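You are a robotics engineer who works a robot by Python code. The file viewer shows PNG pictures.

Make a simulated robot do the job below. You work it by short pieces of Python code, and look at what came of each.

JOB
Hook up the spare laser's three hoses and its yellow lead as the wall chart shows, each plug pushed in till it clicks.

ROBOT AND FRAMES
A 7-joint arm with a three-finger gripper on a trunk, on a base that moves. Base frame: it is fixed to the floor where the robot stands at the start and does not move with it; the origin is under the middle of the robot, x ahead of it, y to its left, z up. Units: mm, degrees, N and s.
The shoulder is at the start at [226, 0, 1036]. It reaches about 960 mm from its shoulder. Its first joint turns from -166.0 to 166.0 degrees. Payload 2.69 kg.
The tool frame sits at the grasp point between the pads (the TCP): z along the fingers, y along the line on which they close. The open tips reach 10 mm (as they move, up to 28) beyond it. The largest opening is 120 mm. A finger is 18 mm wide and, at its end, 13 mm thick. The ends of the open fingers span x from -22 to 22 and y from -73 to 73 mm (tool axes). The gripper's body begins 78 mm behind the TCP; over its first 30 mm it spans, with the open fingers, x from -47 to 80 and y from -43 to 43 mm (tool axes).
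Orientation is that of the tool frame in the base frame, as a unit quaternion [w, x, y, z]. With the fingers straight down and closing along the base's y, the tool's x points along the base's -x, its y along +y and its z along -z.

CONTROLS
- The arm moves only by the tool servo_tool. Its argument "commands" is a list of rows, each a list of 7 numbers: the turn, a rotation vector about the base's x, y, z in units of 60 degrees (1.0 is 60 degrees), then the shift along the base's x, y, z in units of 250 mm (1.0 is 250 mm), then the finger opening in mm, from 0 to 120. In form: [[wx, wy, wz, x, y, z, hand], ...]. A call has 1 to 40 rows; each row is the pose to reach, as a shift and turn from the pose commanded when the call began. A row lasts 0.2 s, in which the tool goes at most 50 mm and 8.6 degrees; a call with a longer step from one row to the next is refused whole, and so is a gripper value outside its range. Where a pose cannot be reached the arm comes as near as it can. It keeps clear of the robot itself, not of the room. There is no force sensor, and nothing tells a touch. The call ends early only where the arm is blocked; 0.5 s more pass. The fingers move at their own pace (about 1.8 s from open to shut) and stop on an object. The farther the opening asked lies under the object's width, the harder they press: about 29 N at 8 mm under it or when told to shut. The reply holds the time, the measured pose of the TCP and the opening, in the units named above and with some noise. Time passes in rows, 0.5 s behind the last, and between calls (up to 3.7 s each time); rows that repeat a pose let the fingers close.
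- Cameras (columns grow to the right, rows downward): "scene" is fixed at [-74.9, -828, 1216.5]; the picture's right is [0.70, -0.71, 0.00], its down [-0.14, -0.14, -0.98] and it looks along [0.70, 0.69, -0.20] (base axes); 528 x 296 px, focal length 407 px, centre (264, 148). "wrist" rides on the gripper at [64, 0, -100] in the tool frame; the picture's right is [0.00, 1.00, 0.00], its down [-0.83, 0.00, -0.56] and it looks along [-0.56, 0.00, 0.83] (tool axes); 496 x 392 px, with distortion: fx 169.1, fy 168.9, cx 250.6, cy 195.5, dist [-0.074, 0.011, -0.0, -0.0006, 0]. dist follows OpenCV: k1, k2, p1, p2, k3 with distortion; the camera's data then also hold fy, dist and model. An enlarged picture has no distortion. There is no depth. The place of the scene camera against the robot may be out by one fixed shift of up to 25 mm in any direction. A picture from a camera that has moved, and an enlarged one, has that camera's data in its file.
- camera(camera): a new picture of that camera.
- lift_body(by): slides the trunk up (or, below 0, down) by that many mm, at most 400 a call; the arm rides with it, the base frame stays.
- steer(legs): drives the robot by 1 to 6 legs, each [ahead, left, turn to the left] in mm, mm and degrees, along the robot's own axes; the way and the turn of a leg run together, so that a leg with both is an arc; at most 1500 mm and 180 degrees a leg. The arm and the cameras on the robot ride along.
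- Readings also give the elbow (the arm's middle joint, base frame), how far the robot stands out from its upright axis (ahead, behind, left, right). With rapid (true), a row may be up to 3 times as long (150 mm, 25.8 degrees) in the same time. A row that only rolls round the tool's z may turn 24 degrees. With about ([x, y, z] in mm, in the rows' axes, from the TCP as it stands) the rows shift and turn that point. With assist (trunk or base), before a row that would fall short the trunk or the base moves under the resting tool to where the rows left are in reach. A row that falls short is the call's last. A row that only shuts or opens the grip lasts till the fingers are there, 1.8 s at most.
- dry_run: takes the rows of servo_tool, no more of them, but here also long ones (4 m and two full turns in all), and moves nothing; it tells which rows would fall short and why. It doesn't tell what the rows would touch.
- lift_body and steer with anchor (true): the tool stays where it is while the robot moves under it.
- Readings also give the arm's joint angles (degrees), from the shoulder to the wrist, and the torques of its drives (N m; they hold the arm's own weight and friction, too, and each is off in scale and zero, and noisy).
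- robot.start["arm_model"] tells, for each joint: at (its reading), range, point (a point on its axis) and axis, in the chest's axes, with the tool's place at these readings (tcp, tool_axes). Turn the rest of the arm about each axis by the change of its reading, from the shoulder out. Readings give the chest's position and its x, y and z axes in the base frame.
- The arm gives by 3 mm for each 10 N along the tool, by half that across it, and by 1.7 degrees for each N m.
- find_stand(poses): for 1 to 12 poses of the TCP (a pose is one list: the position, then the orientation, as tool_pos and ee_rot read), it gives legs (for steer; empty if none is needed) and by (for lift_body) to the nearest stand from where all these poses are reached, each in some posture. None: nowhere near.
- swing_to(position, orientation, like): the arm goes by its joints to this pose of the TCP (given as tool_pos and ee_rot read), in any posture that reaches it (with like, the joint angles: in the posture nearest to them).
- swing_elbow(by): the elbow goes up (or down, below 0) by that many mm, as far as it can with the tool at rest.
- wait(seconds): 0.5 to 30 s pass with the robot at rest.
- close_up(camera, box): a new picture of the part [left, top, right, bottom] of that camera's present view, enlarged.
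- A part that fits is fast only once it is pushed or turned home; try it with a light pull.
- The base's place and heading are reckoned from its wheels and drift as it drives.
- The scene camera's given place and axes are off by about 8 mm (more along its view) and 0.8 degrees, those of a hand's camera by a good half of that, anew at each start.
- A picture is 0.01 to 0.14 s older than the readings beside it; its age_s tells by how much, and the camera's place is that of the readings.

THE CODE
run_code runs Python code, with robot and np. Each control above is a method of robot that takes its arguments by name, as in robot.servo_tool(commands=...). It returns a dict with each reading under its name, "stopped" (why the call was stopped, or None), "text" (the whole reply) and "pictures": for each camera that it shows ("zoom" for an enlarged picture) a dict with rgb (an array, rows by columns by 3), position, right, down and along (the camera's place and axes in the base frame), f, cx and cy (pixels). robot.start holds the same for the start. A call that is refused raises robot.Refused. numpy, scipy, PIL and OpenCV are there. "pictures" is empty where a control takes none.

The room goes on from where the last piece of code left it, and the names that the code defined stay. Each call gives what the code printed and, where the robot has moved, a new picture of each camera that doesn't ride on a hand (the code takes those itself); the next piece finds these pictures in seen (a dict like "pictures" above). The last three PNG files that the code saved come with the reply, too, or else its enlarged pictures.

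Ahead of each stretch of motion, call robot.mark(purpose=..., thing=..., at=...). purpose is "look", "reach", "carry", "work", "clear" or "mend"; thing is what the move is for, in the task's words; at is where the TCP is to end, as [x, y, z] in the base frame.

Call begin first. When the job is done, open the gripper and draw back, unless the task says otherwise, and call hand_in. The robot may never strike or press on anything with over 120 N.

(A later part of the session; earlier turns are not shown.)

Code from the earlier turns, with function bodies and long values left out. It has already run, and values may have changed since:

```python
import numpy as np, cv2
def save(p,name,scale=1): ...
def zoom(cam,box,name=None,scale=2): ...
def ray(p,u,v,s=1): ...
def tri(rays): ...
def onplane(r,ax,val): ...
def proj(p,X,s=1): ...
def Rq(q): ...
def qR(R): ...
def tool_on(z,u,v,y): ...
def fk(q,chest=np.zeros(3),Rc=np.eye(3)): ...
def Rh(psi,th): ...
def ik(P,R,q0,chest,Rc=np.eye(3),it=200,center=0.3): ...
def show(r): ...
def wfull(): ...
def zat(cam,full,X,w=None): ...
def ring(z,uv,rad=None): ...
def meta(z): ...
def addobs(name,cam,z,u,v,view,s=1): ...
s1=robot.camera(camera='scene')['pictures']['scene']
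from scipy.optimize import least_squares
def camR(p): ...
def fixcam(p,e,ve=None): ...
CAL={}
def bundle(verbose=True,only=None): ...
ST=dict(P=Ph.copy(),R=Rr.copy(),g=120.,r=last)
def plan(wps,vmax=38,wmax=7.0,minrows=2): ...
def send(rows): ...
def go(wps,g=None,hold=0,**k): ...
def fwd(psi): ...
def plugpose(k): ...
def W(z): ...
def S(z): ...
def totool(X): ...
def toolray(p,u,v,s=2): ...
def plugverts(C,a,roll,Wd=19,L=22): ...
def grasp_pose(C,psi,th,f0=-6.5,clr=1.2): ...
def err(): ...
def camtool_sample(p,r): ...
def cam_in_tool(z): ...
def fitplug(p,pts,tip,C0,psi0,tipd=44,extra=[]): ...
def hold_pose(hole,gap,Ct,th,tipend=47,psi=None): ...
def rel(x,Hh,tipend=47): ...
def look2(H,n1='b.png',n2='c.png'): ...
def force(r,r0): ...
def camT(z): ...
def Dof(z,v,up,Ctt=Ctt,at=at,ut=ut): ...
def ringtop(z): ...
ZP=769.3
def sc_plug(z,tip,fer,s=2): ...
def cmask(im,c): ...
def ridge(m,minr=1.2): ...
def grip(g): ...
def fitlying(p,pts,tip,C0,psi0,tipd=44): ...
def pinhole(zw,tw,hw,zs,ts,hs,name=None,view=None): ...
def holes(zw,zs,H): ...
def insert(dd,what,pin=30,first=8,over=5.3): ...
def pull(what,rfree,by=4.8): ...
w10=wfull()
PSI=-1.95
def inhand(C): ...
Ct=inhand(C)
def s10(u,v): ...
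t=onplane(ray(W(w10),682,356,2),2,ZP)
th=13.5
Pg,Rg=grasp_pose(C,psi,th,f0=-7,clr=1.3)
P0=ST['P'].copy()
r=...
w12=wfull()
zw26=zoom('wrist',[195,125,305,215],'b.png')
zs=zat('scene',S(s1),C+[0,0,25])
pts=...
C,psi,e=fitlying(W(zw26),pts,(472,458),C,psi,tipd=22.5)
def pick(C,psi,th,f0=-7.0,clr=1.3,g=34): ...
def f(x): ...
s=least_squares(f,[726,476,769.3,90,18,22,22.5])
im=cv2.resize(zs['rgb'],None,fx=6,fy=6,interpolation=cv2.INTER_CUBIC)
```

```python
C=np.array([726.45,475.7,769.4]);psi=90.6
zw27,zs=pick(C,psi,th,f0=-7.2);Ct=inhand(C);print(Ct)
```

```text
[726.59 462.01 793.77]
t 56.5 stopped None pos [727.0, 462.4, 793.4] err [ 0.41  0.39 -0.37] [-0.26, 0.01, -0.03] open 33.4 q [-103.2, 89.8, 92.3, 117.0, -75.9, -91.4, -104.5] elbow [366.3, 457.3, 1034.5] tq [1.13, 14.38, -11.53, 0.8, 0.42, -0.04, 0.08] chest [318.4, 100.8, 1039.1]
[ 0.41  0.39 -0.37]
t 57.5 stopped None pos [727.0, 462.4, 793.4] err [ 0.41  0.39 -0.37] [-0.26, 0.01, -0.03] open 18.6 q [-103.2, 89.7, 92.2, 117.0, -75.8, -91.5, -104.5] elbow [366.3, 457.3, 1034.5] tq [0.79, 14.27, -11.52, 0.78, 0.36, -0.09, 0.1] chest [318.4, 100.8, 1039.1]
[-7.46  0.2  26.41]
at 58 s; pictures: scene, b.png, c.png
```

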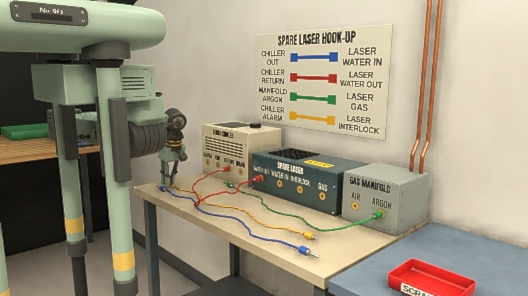

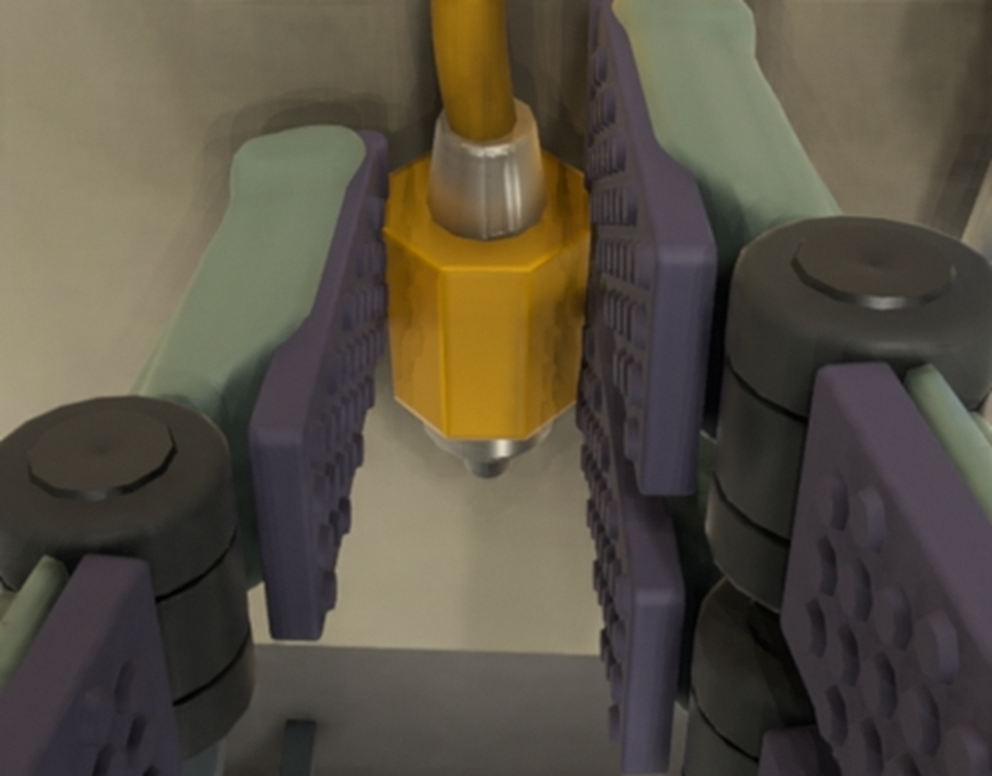

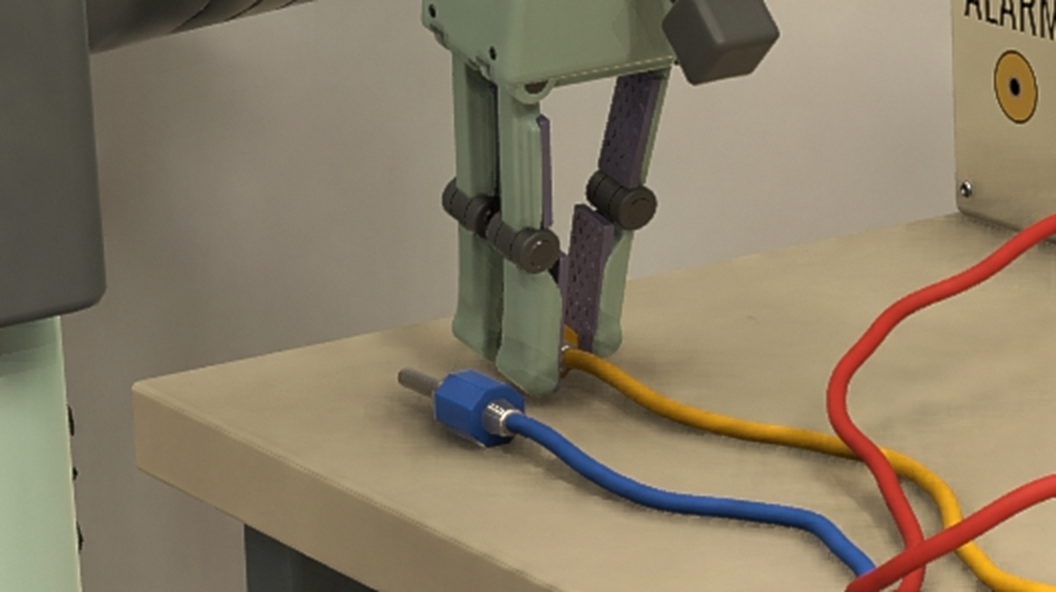

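```python
H=CAL['X']['ALARM'].copy()+[0.4,0.2,0]
P1,R1=hold_pose(H+[0,0,0.4],7,Ct,th,tipend=26.7);print(P1)
robot.mark(purpose="carry",thing="yellow lead's left plug to the chiller's ALARM socket",at=list(P1))
P0=ST['P'].copy()
r=go([(P0+[6,4,25],Rh(psi-4,th),10),(np.array([810,495,845]),Rh(42,th),10),(P1-fwd(PSI)*14+[0,0,2],Rh(3,th),10),(P1,R1,10)],hold=1)
w13=wfull();camtool_sample(w13,r)
zw28,zs=look2(H);holes(zw28,zs,H)
save(zs['rgb'][110:175,240:330],'a.png',10)
```

```text
[890.38 503.34 839.65]
t 60.9 stopped None pos [891.4, 503.0, 840.2] err [ 1.02 -0.34  0.55] [0.2, 0.17, 0.24] open 19.0 q [-85.8, 88.6, 84.0, 84.2, -88.7, -82.4, 3.7] elbow [481.2, 458.2, 1035.0] tq [1.32, 18.56, -11.9, 0.69, 0.08, 0.53, 0.14] chest [318.4, 100.8, 1039.1]
auto hole [477.67 508.23] [593.39 284.61]
at 61 s; pictures: scene, b.png, c.png, a.png
```

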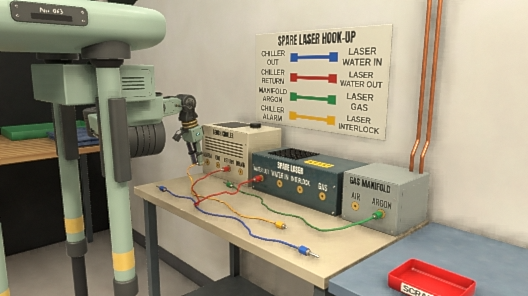

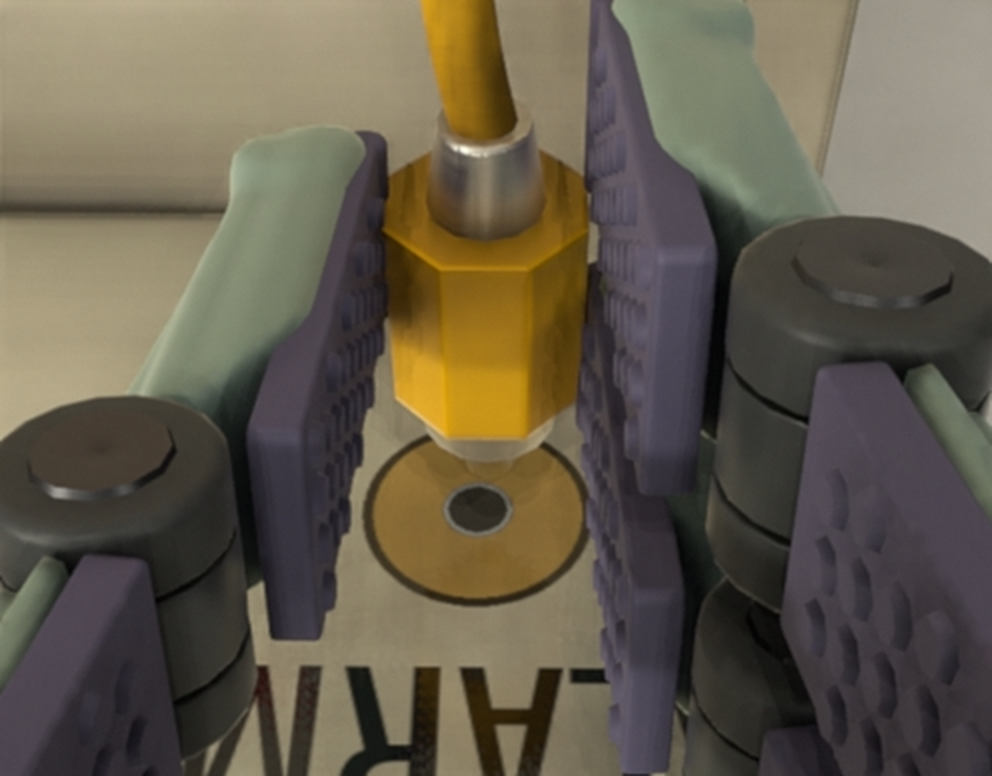

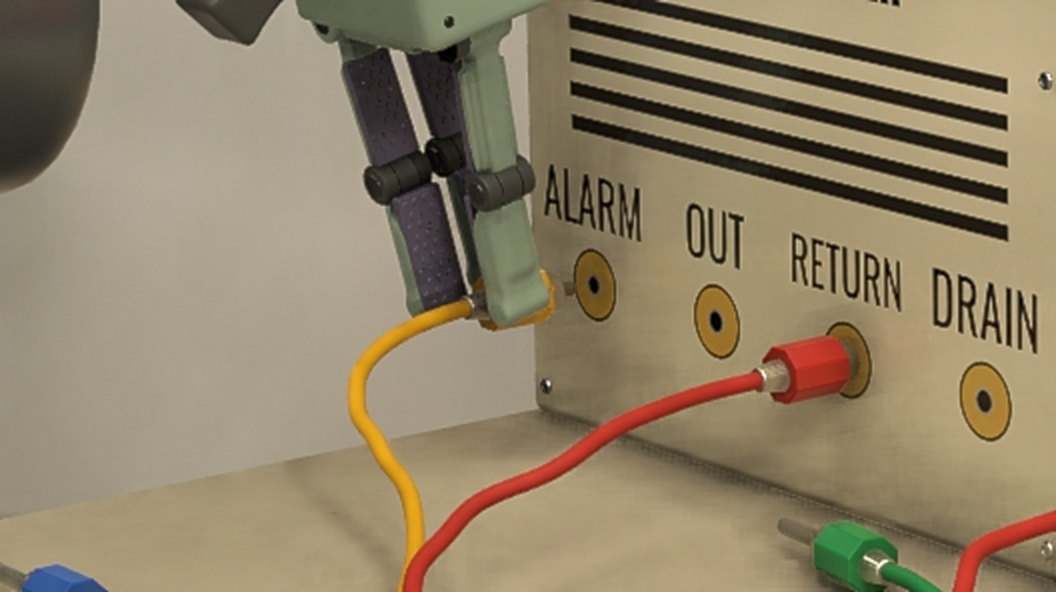

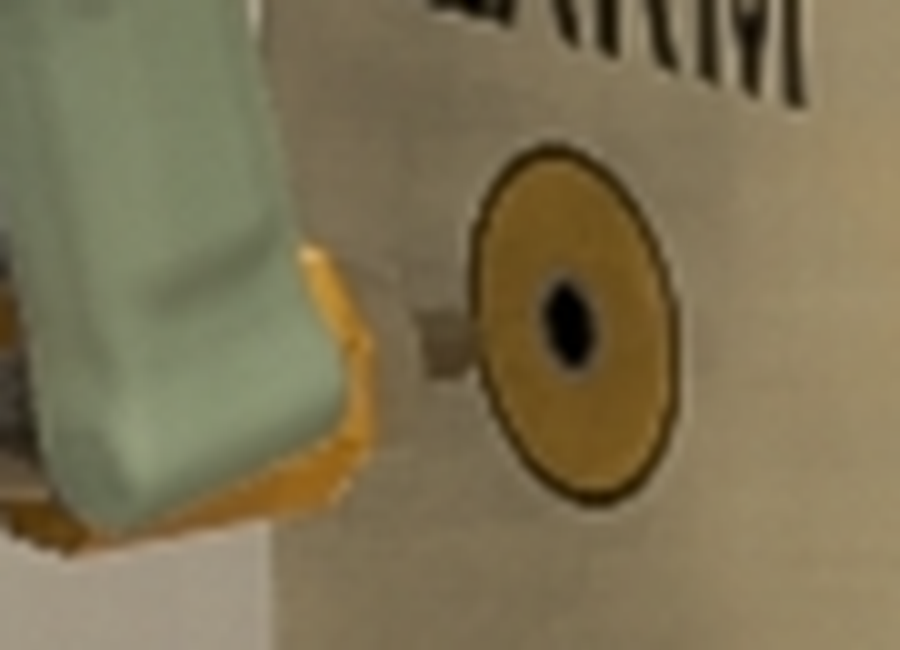

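```python
dd,Xt,Hh=pinhole(zw28,(489,455),(477.7,508.2),zs,s10(448,342),s10(568,325));dd[0]+=0.4
addobs('ALARM','w',zw28,477.7,508.2,'w13',2)
if abs(dd[1])<3 and abs(dd[2])<3:
    ok,rfree=insert(dd,"push the yellow lead's left plug into ALARM",pin=9.7,first=5.5)
    zw29,zs=look2(H)
    save(zs['rgb'][110:175,240:330],'a.png',10)
```

```text
tip [927.43 502.38 815.93] in tool [-29.47   0.37  31.92] hole [936.7  500.78 815.88] [0.44 0.36] gap,left,up [ 6.31 -1.29 -0.05]
t 62.2 stopped None pos [900.4, 501.4, 839.3] err [-2.13 -0.23 -0.29] [-0.01, 0.4, 0.1] open 18.4 q [-84.0, 89.3, 84.8, 82.0, -89.5, -82.0, 3.9] elbow [489.3, 457.4, 1035.3] tq [3.11, 19.77, -13.38, 0.37, 0.33, 2.13, 0.06] chest [318.0, 100.7, 1039.1]
force [6.02 1.46 0.71] depth 2.3
t 63.1 stopped None pos [908.0, 501.9, 840.6] err [-4.03  0.59  1.01] [0.0, 0.87, 0.1] open 18.8 q [-82.4, 89.4, 84.7, 80.2, -89.4, -82.6, 4.1] elbow [500.3, 451.4, 1038.6] tq [5.31, 19.44, -14.37, 0.93, 0.4, 3.88, 0.01] chest [317.9, 100.7, 1039.1]
force [13.1   2.17 -0.36] depth 9.9
at 63 s; pictures: scene, b.png, c.png, a.png
```

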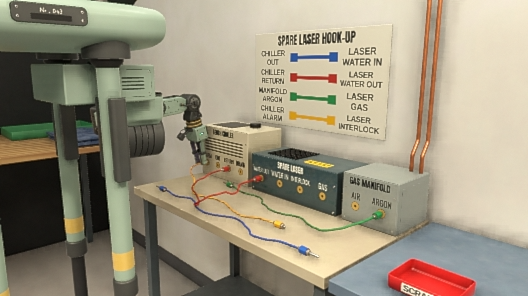

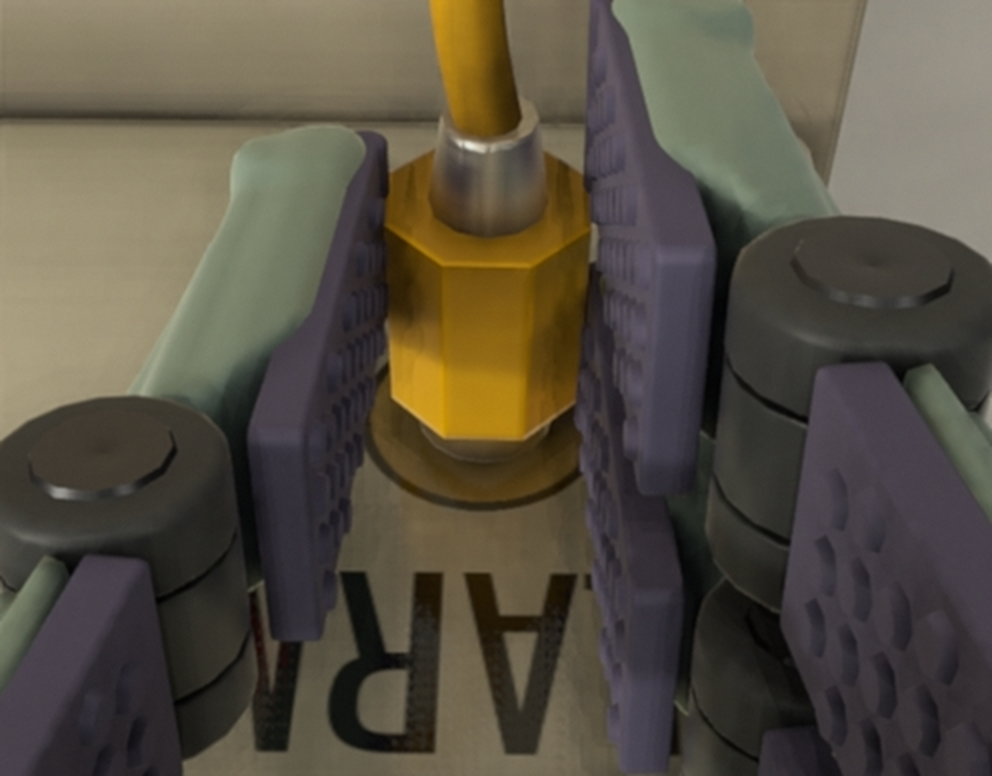

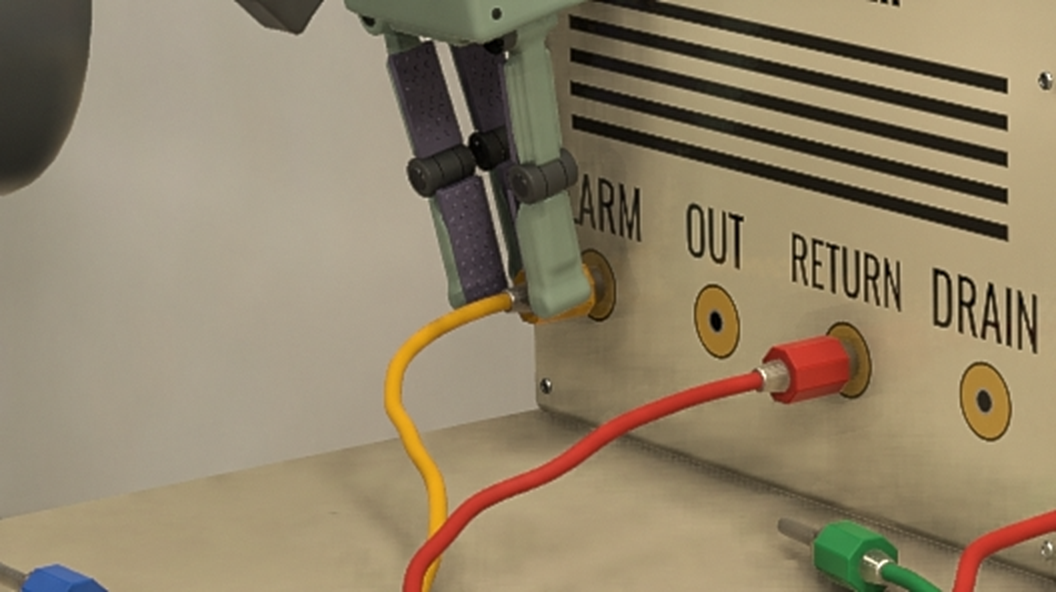

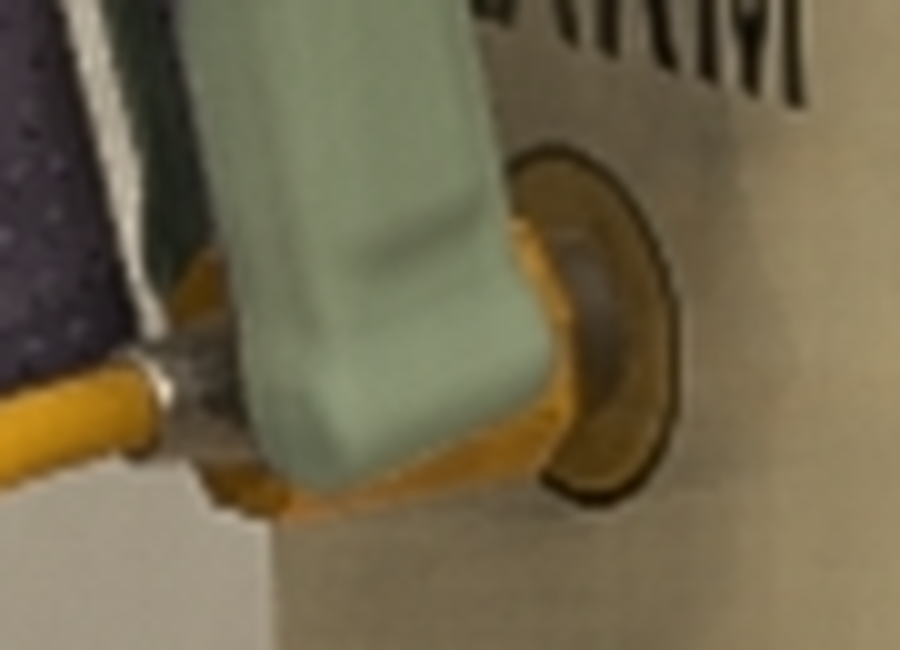

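```python
r=pull("light pull on the yellow plug in ALARM",rfree,by=3.8)
zw30,zs=look2(H)
zl=zoom('scene',[145,160,320,258],'a.png')
```

```text
t 63.8 stopped None pos [907.6, 500.8, 840.3] err [ 3.41 -0.78  0.71] [0.2, -0.28, 0.24] open 18.8 q [-83.5, 89.0, 84.5, 81.7, -88.9, -81.6, 3.6] elbow [494.0, 457.2, 1038.4] tq [-1.47, 18.91, -11.22, 1.26, -0.18, -1.16, 0.11] chest [320.1, 102.4, 1038.7]
force [-7.25 -1.52  2.15] came out by 0.4
at 64 s; pictures: scene, b.png, c.png, a.png
```

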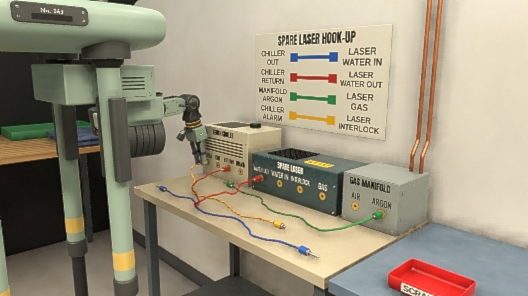

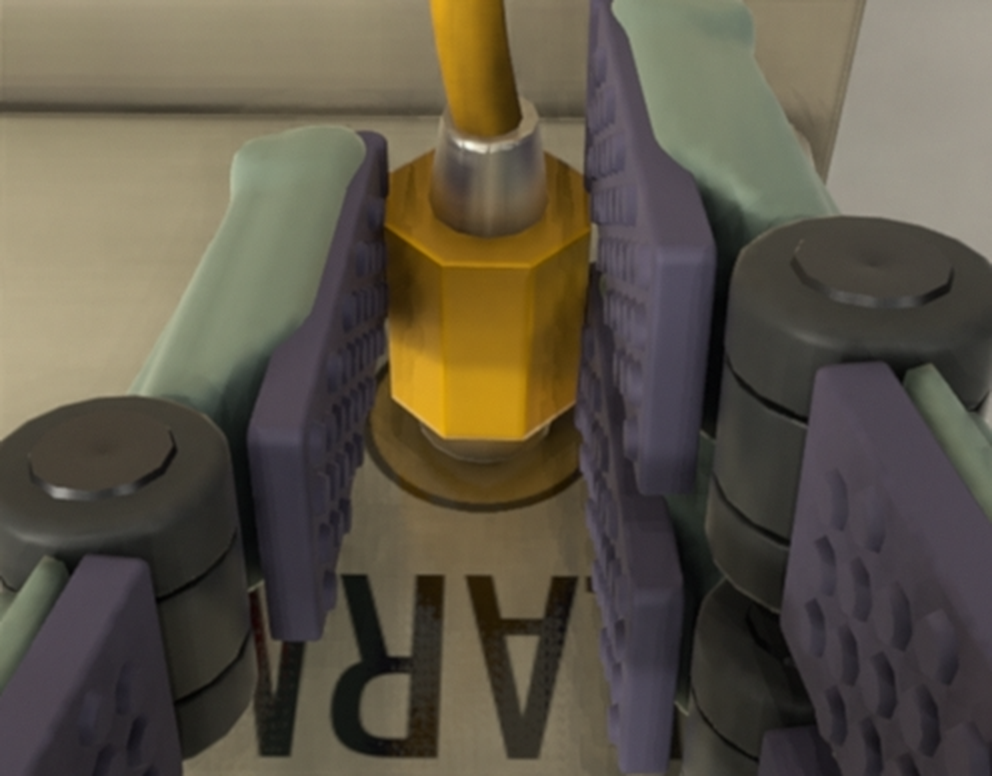

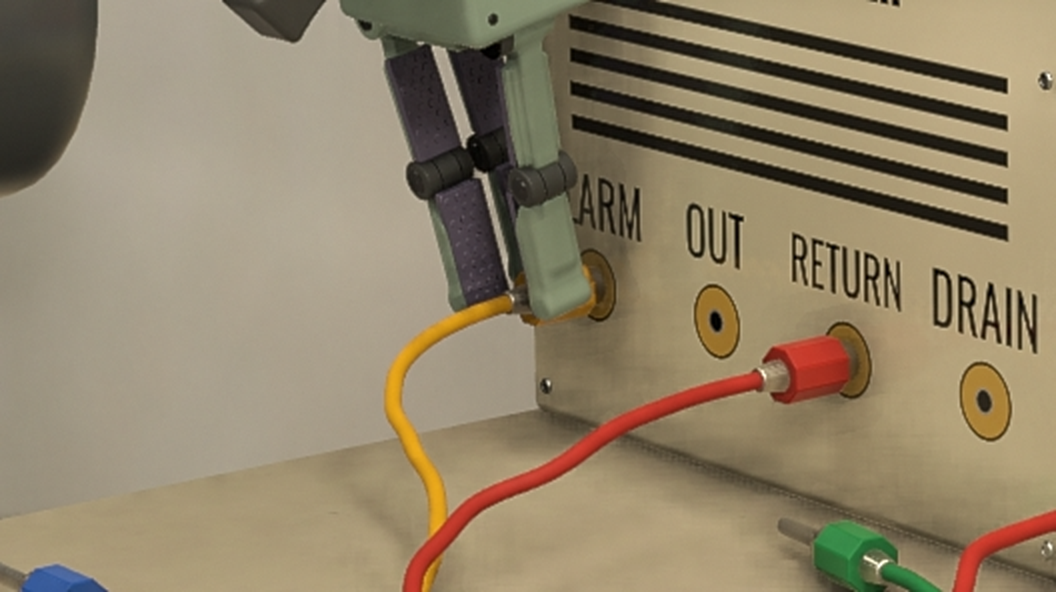

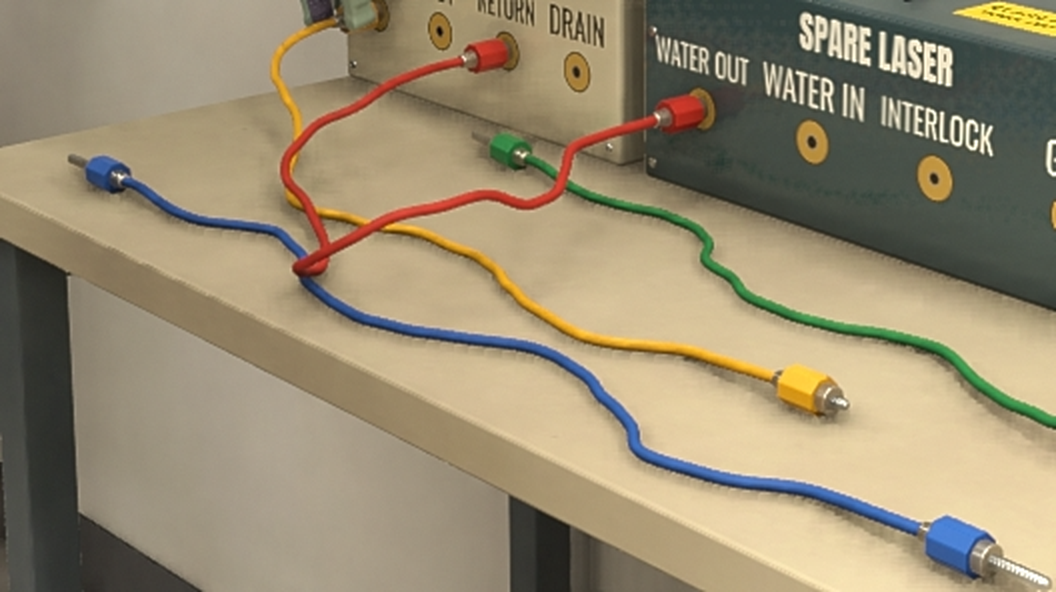

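```python
p0=np.array(r['tool_pos'])
r=go([(ST['P']-fwd(PSI)*1.7,ST['R'],10)],vmax=6);print('force',force(r,rfree),(p0-r['tool_pos'])@fwd(PSI))
zw31=zoom('wrist',[195,150,305,240],'b.png')
zl=zoom('scene',[140,165,228,214],'a.png')
```

```text
t 64.2 stopped None pos [907.4, 500.8, 840.0] err [ 4.91 -0.83  0.41] [0.19, -0.53, 0.24] open 18.8 q [-83.7, 88.9, 84.4, 82.0, -88.7, -81.4, 3.5] elbow [491.8, 456.0, 1033.5] tq [-3.31, 18.49, -10.25, 1.19, -0.4, -2.55, 0.16] chest [320.0, 102.4, 1038.7]
force [-12.83  -2.66   2.51] 0.19988418040638004
at 64 s; pictures: scene, b.png, a.png
```

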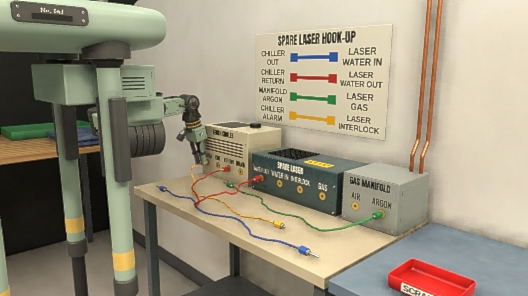

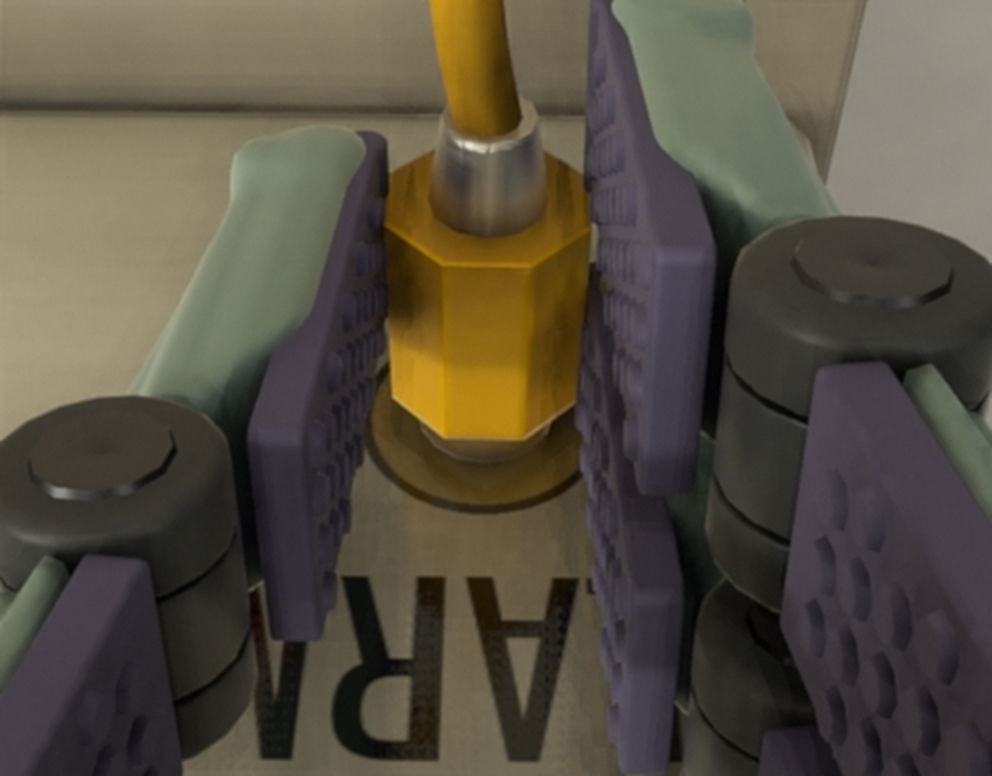

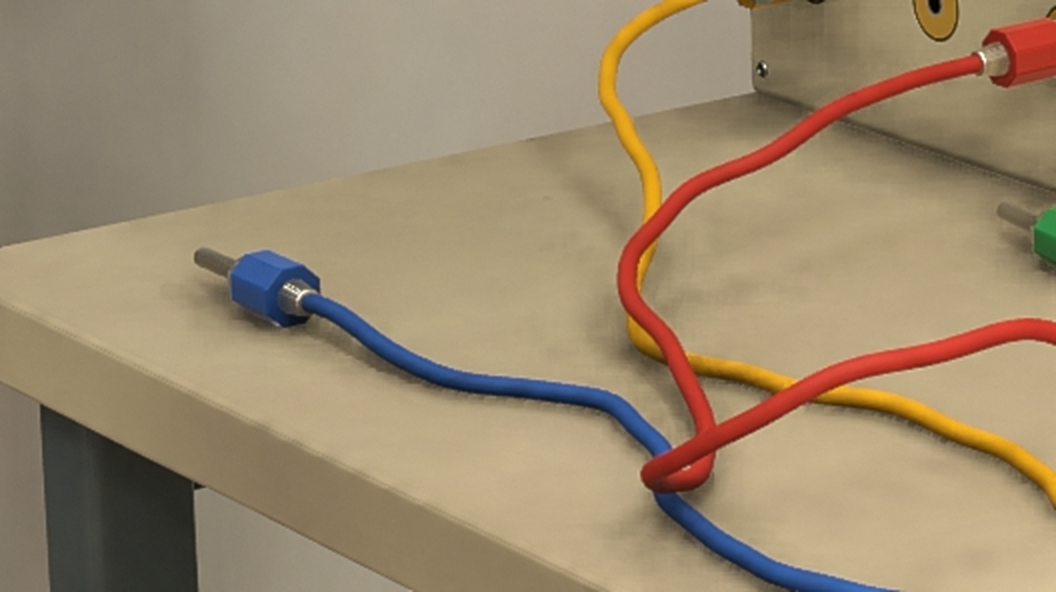

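```python
f=onplane(ray(W(w12),646,159,2),2,ZP);t=onplane(ray(W(w12),598,311,2),2,ZP);print(f,t,CAL['X']['bLf'],CAL['X']['bLt'])
psi=np.degrees(np.arctan2(t[1]-f[1],t[0]-f[0]));C=(f+21*fwd(psi)+t-44*fwd(psi))/2;print(C,psi)
Pg,Rg=grasp_pose(C,psi,th,f0=-7,clr=1.3)
robot.mark(purpose="clear",thing="yellow plug in ALARM",at=list(ST['P']+[-8,0,28]))
r=grip(34)
robot.mark(purpose="reach",thing="blue hose's left plug",at=list(Pg))
P0=ST['P'].copy()
r=go([(P0+[-8,0,26],ST['R'],34),(np.array([810,475,882]),Rh(32,th),34),(Pg+[15,6,58],Rh(psi-8,th),34),(Pg+[0,0,32],Rg,34)],hold=1)
w14=wfull();camtool_sample(w14,r);save(w14,'a.png',2)
zw32=zoom('wrist',[195,125,305,215],'b.png')
zs=zat('scene',S(s1),C+[0,0,25]);save(zs,'c.png',2)
```

```text
[676.9  408.88 769.3 ] [679.38 470.37 769.3 ] [677.52 410.38 769.88] [678.65 472.51 769.71]
[677.67 428.14 769.3 ] 87.68628235203128
t 65.1 stopped None pos [902.7, 501.2, 839.5] err [ 0.21 -0.43 -0.09] [0.26, 0.06, -0.21] open 33.6 q [-83.9, 89.0, 84.4, 82.1, -89.0, -82.0, 4.1] elbow [488.6, 456.8, 1038.0] tq [1.42, 19.58, -11.86, 0.49, -0.09, 0.39, 0.12] chest [317.5, 101.6, 1039.4]
t 68.7 stopped None pos [677.8, 415.6, 825.7] err [ 0.67  0.94 -0.07] [0.07, 0.02, 0.03] open 33.6 q [-110.6, 94.8, 88.8, 130.6, -81.6, -91.9, -107.8] elbow [323.8, 447.6, 1067.2] tq [1.25, 12.38, -10.49, -0.24, 0.28, -0.19, 0.12] chest [318.3, 100.3, 1034.5]
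at 69 s; pictures: scene, a.png, b.png, c.png
```

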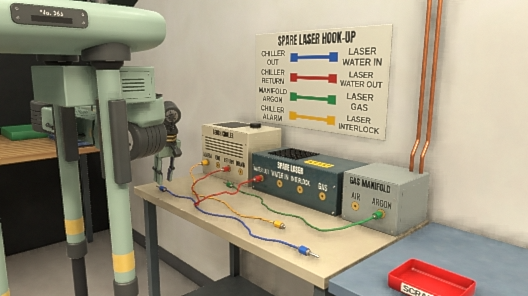

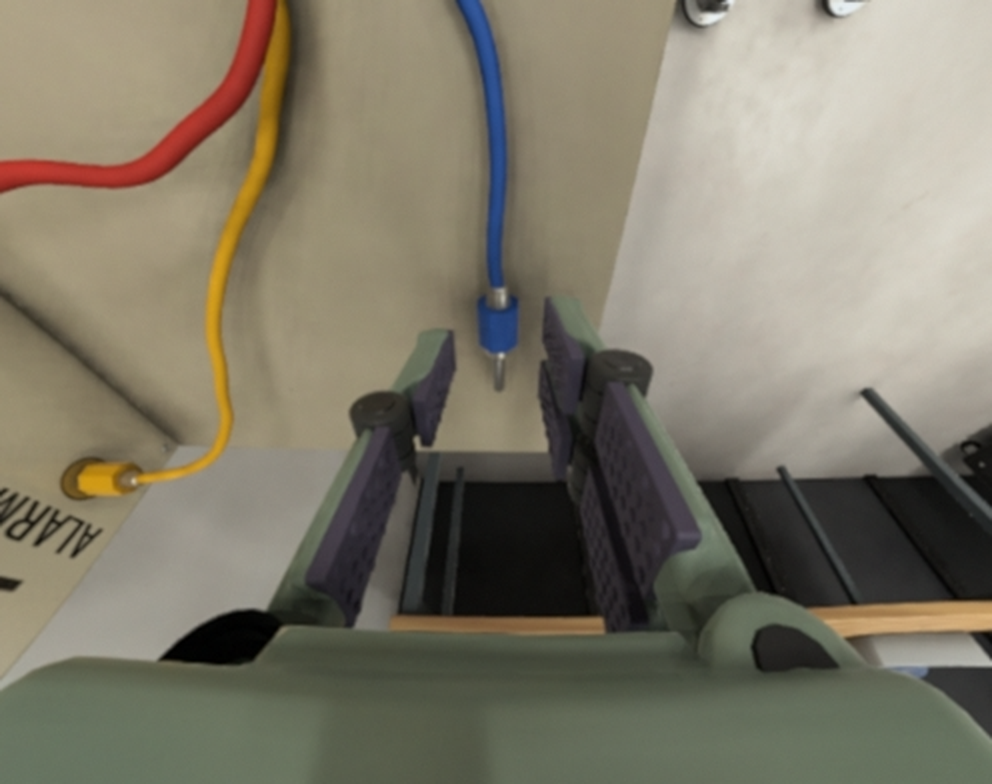

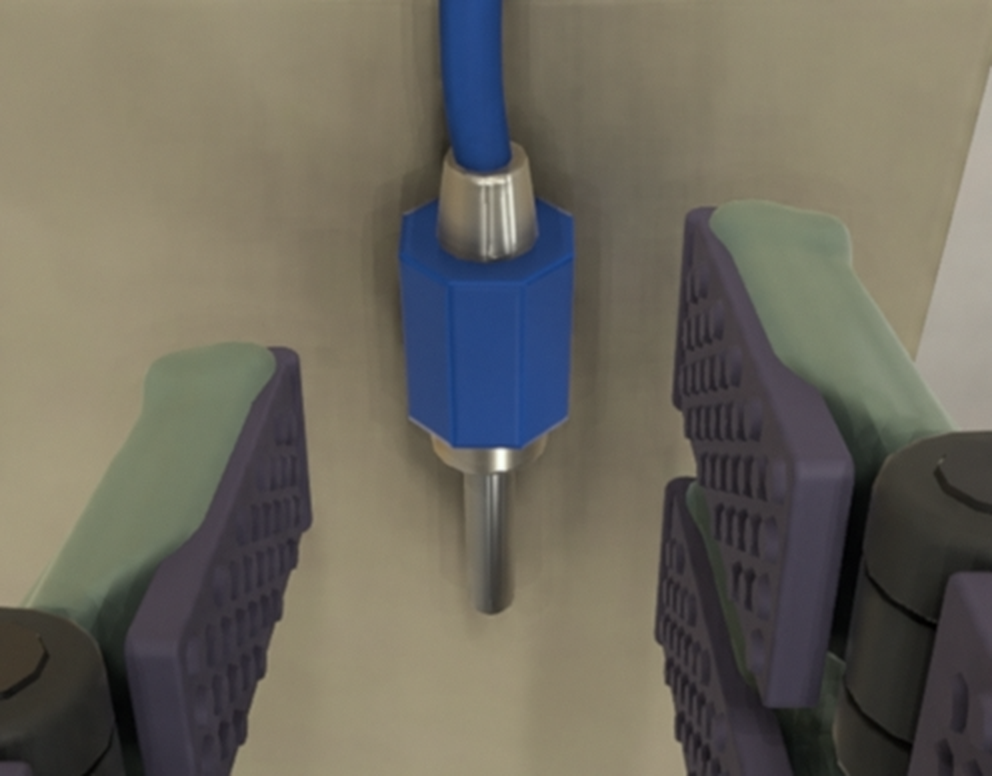

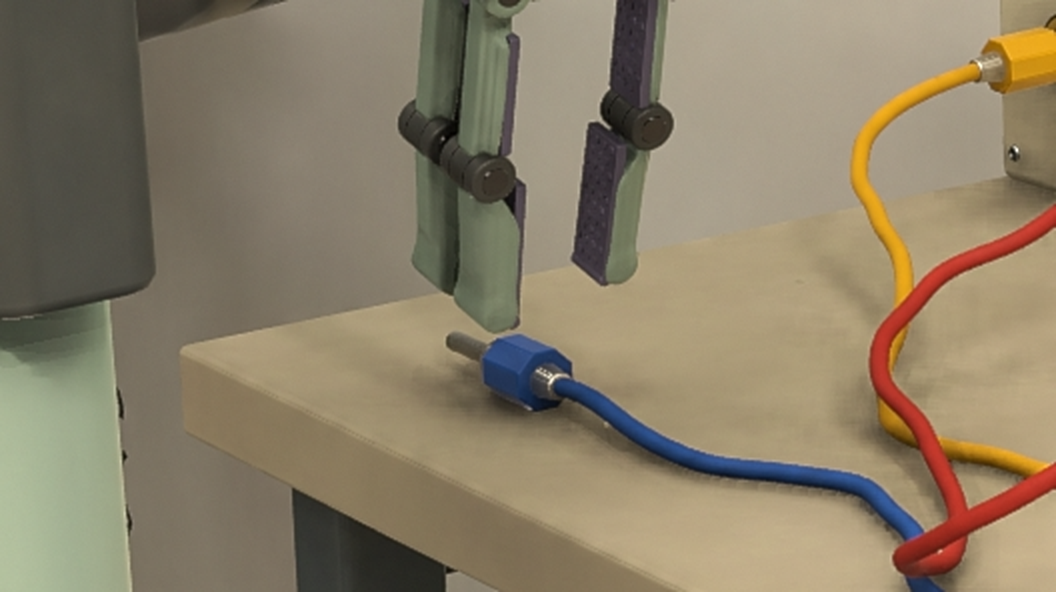

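```python
pts={(0,1):(522,282),(0,2):(450,282),(0,3):(399,256),(0,0):(574,255),(0,4):(403,215),(0,7):(572,214),(1,1):(519,446),(1,2):(455,446),(1,3):(409,417),(1,0):(568,417)}
print(fitplug(W(zw32),pts,(491,592),C,psi))
x,e=fitplug(W(zw32),pts,(491,592),C,psi,extra=[(S(zs),44,(455,341))]);print(x,e)
C,psi,e=fitlying(W(zw32),pts,(491,592),C,psi);print(C,psi,e)
assert e<7 and np.linalg.norm(C-x[:3])<2
C=(C+x[:3])/2
zw33,zs=pick(C,psi,th,f0=-7.0);Ct=inhand(C);print(Ct)
```

```text
(array([677.68, 429.39, 769.19,  88.12,  -0.07,  -0.59]), np.float64(2.6099311302170918))
[677.68 429.31 769.31  88.12  -0.08  -0.59] 2.664313796932106
[677.64 429.32 769.3 ] 88.1854965431679 3.168868438035986
[677.23 415.83 793.77]
t 69.9 stopped None pos [678.0, 416.4, 793.6] err [ 0.77  0.57 -0.17] [-0.17, 0.05, 0.02] open 33.6 q [-110.3, 92.9, 93.5, 130.3, -77.3, -89.8, -108.7] elbow [326.7, 450.8, 1049.1] tq [0.98, 12.22, -10.59, 0.84, 0.41, -0.11, 0.07] chest [318.3, 100.3, 1034.5]
[ 0.77  0.57 -0.17]
t 70.9 stopped None pos [678.0, 416.3, 793.5] err [ 0.77  0.47 -0.27] [-0.17, 0.05, 0.02] open 18.8 q [-110.3, 92.9, 93.5, 130.3, -77.2, -89.8, -108.7] elbow [326.7, 450.8, 1049.1] tq [1.08, 12.73, -10.59, 0.48, 0.34, -0.09, 0.1] chest [318.3, 100.3, 1034.5]
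[-7.07  0.2  26.54]
at 71 s; pictures: scene, b.png, c.png
```

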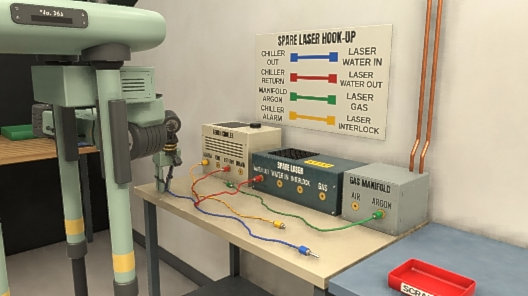

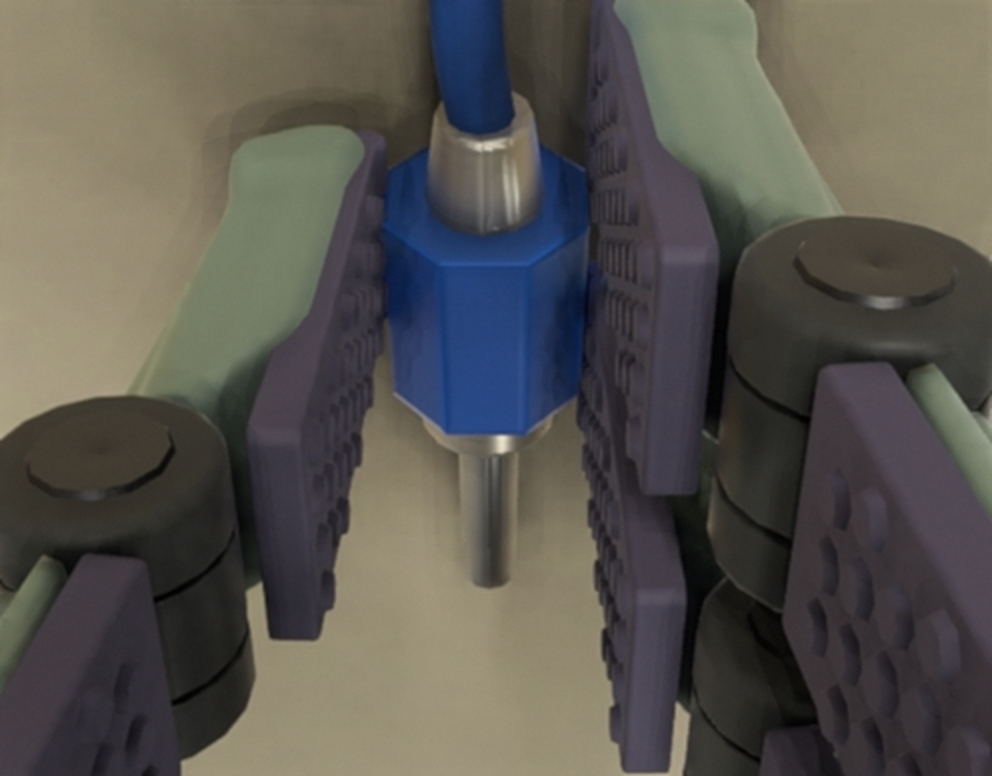

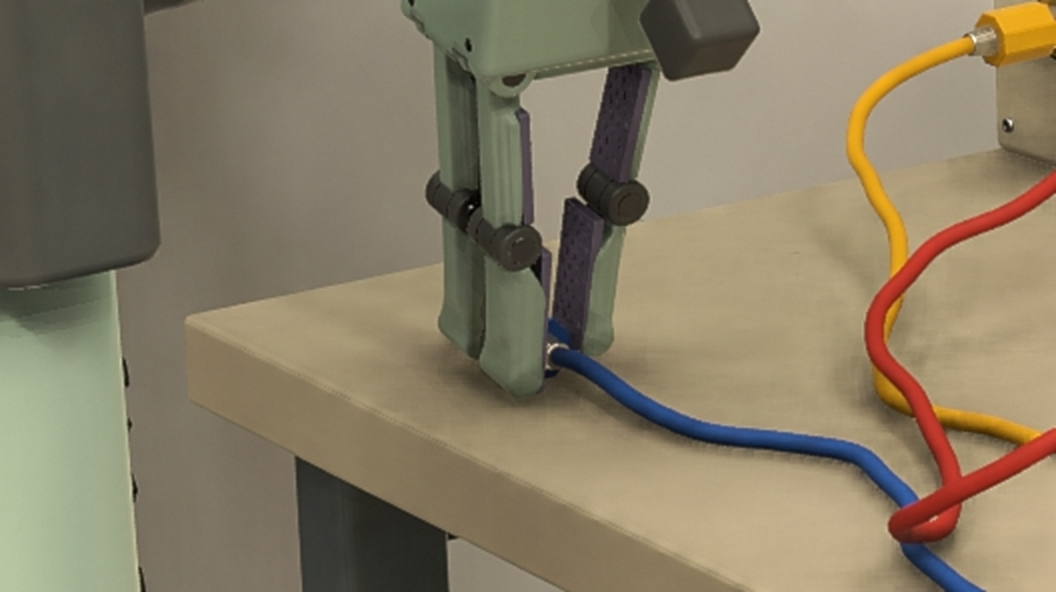

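```python
H=CAL['X']['OUT'].copy()+[0.3,0,0]
P1,R1=hold_pose(H+[0,0,0.4],7,Ct,th);P1+=fwd(PSI+90)*(-0.8);print(P1)
robot.mark(purpose="carry",thing="blue hose's left plug to the chiller's OUT socket",at=list(P1))
P0=ST['P'].copy()
r=go([(P0+[6,4,25],Rh(psi-4,th),10),(np.array([770,440,856]),Rh(42,th),10),(P1-fwd(PSI)*18+[0,1,7],Rh(3,th),10),(P1,R1,10)],hold=1)
w15=wfull();camtool_sample(w15,r)
zw34,zs=look2(H);holes(zw34,zs,H)
save(zs['rgb'][110:175,240:330],'a.png',10)
```

```text
[867.85 430.76 839.76]
t 74.4 stopped None pos [869.5, 431.4, 838.9] err [ 1.65  0.64 -0.86] [0.21, -0.06, 0.13] open 18.8 q [-89.9, 90.6, 86.2, 100.1, -89.0, -80.3, -8.5] elbow [453.9, 461.1, 1044.7] tq [0.75, 15.99, -12.84, 0.47, 0.03, 0.49, 0.08] chest [318.2, 101.6, 1039.1]
auto hole [485.02 610.74] [598.   279.41]
at 75 s; pictures: scene, b.png, c.png, a.png
```

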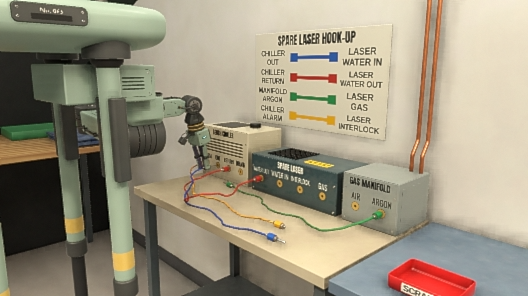

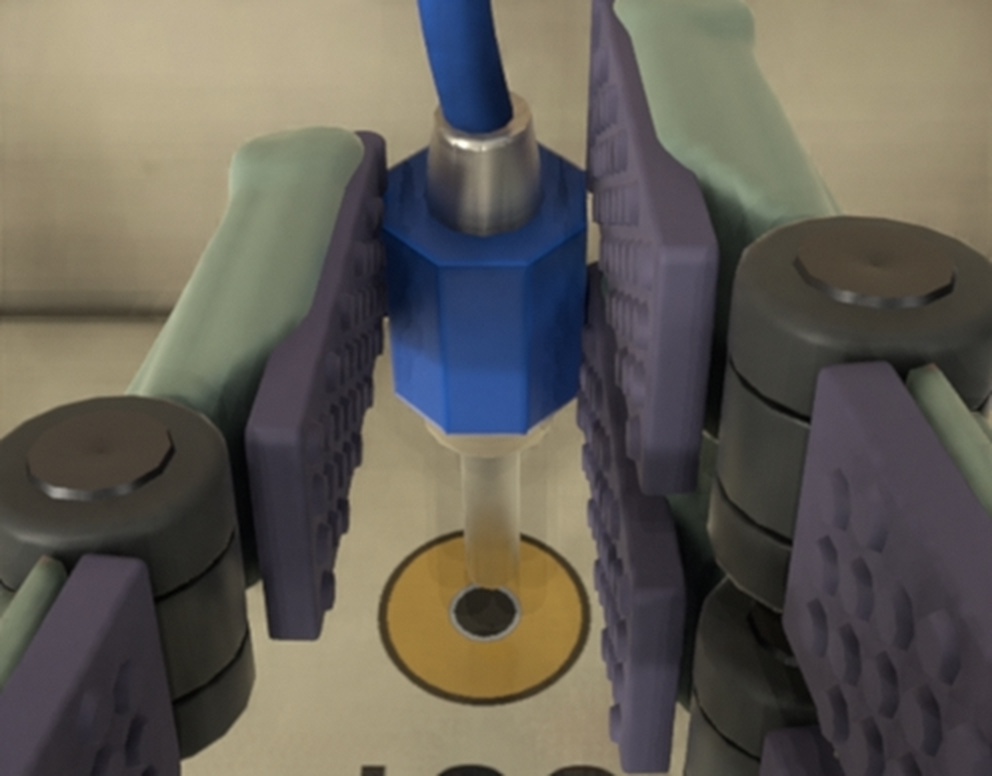

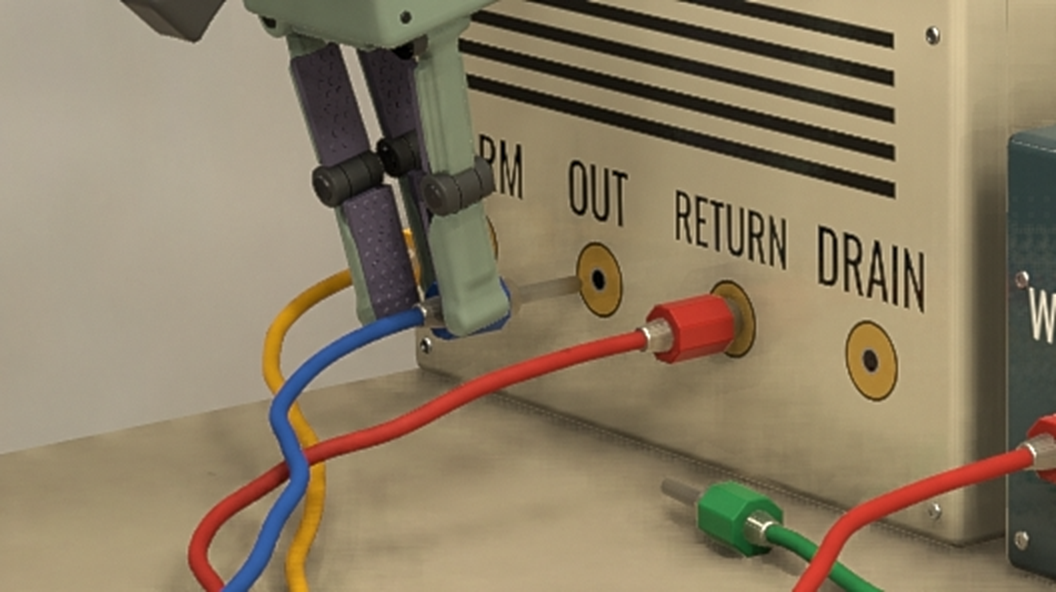

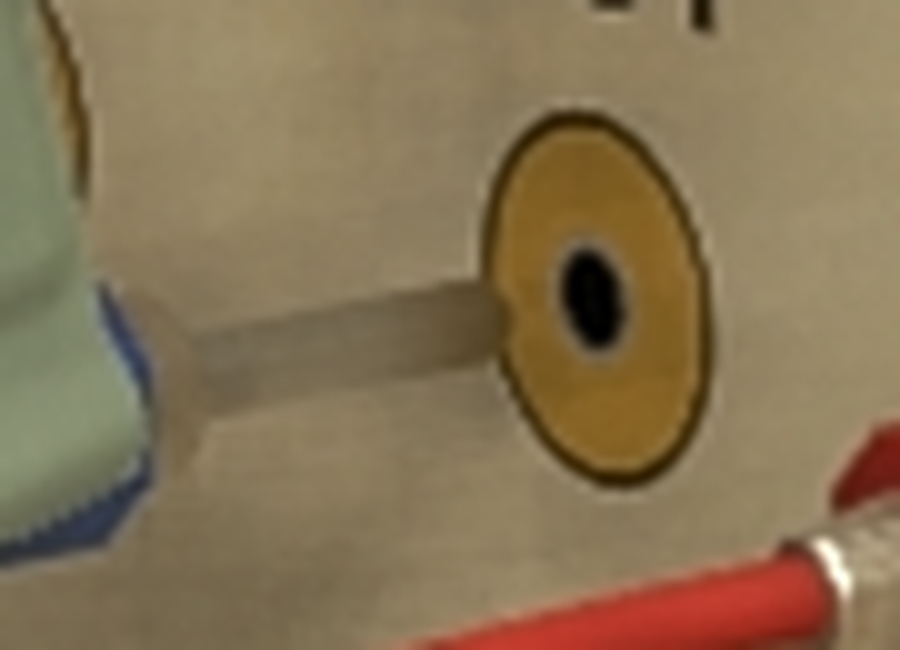

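```python
dd,Xt,Hh=pinhole(zw34,(493,563),(485,610.7),zs,s10(470,322),s10(593,299))
addobs('OUT','w',zw34,485,610.7,'w15',2)
if abs(dd[1])<3 and abs(dd[2])<3:
    ok,rfree=insert(dd,"push the blue hose's left plug into OUT")
    zw35=zoom('wrist',[195,150,305,240],'b.png')
    F=force(ST['r'],rfree);depth=(np.array(ST['r']['tool_pos'])-rfree['tool_pos'])@fwd(PSI)-dd[0]
    if ok and depth>28.8 and F[0]>8:
        r=pull("light pull on the blue plug in OUT",rfree,by=4.8)
        zw36=zoom('wrist',[195,150,305,240],'c.png')
    zl=zoom('scene',[160,160,320,250],'a.png')
```

```text
tip [925.08 430.42 815.35] in tool [-48.52   0.69  35.92] hole [934.6  429.12 815.54] [0.18 0.12] gap,left,up [ 6.56 -0.97  0.18]
t 75.8 stopped None pos [883.2, 428.6, 840.1] err [ 0.83 -0.7   0.16] [0.32, 0.28, 0.26] open 18.8 q [-87.6, 90.5, 86.1, 97.8, -88.8, -80.7, -8.6] elbow [467.8, 461.6, 1044.4] tq [1.3, 17.12, -13.57, 1.01, 0.13, 0.91, 0.09] chest [318.3, 101.6, 1039.0]
force [ 1.36 -0.06  1.24] depth 7.2
t 77.4 stopped None pos [905.5, 429.2, 840.5] err [-4.15  0.83  0.56] [0.23, 0.75, 0.13] open 18.6 q [-83.4, 90.4, 85.9, 93.0, -88.7, -81.5, -7.9] elbow [494.1, 457.5, 1044.5] tq [5.68, 17.42, -15.33, 0.25, 0.66, 3.96, 0.06] chest [317.7, 101.6, 1039.1]
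force [14.13  0.54 -0.89] depth 29.5
t 78.5 stopped None pos [906.1, 429.6, 840.0] err [5.42 0.92 0.06] [0.08, -0.4, 0.23] open 18.6 q [-84.5, 90.5, 86.2, 94.2, -88.7, -80.0, -8.1] elbow [487.8, 455.5, 1043.2] tq [-1.03, 17.08, -11.75, 2.02, -1.25, -1.75, 0.26] chest [318.5, 102.6, 1040.0]
force [-10.34  -3.7    3.01] came out by -0.6
at 78 s; pictures: scene, b.png, c.png, a.png
```

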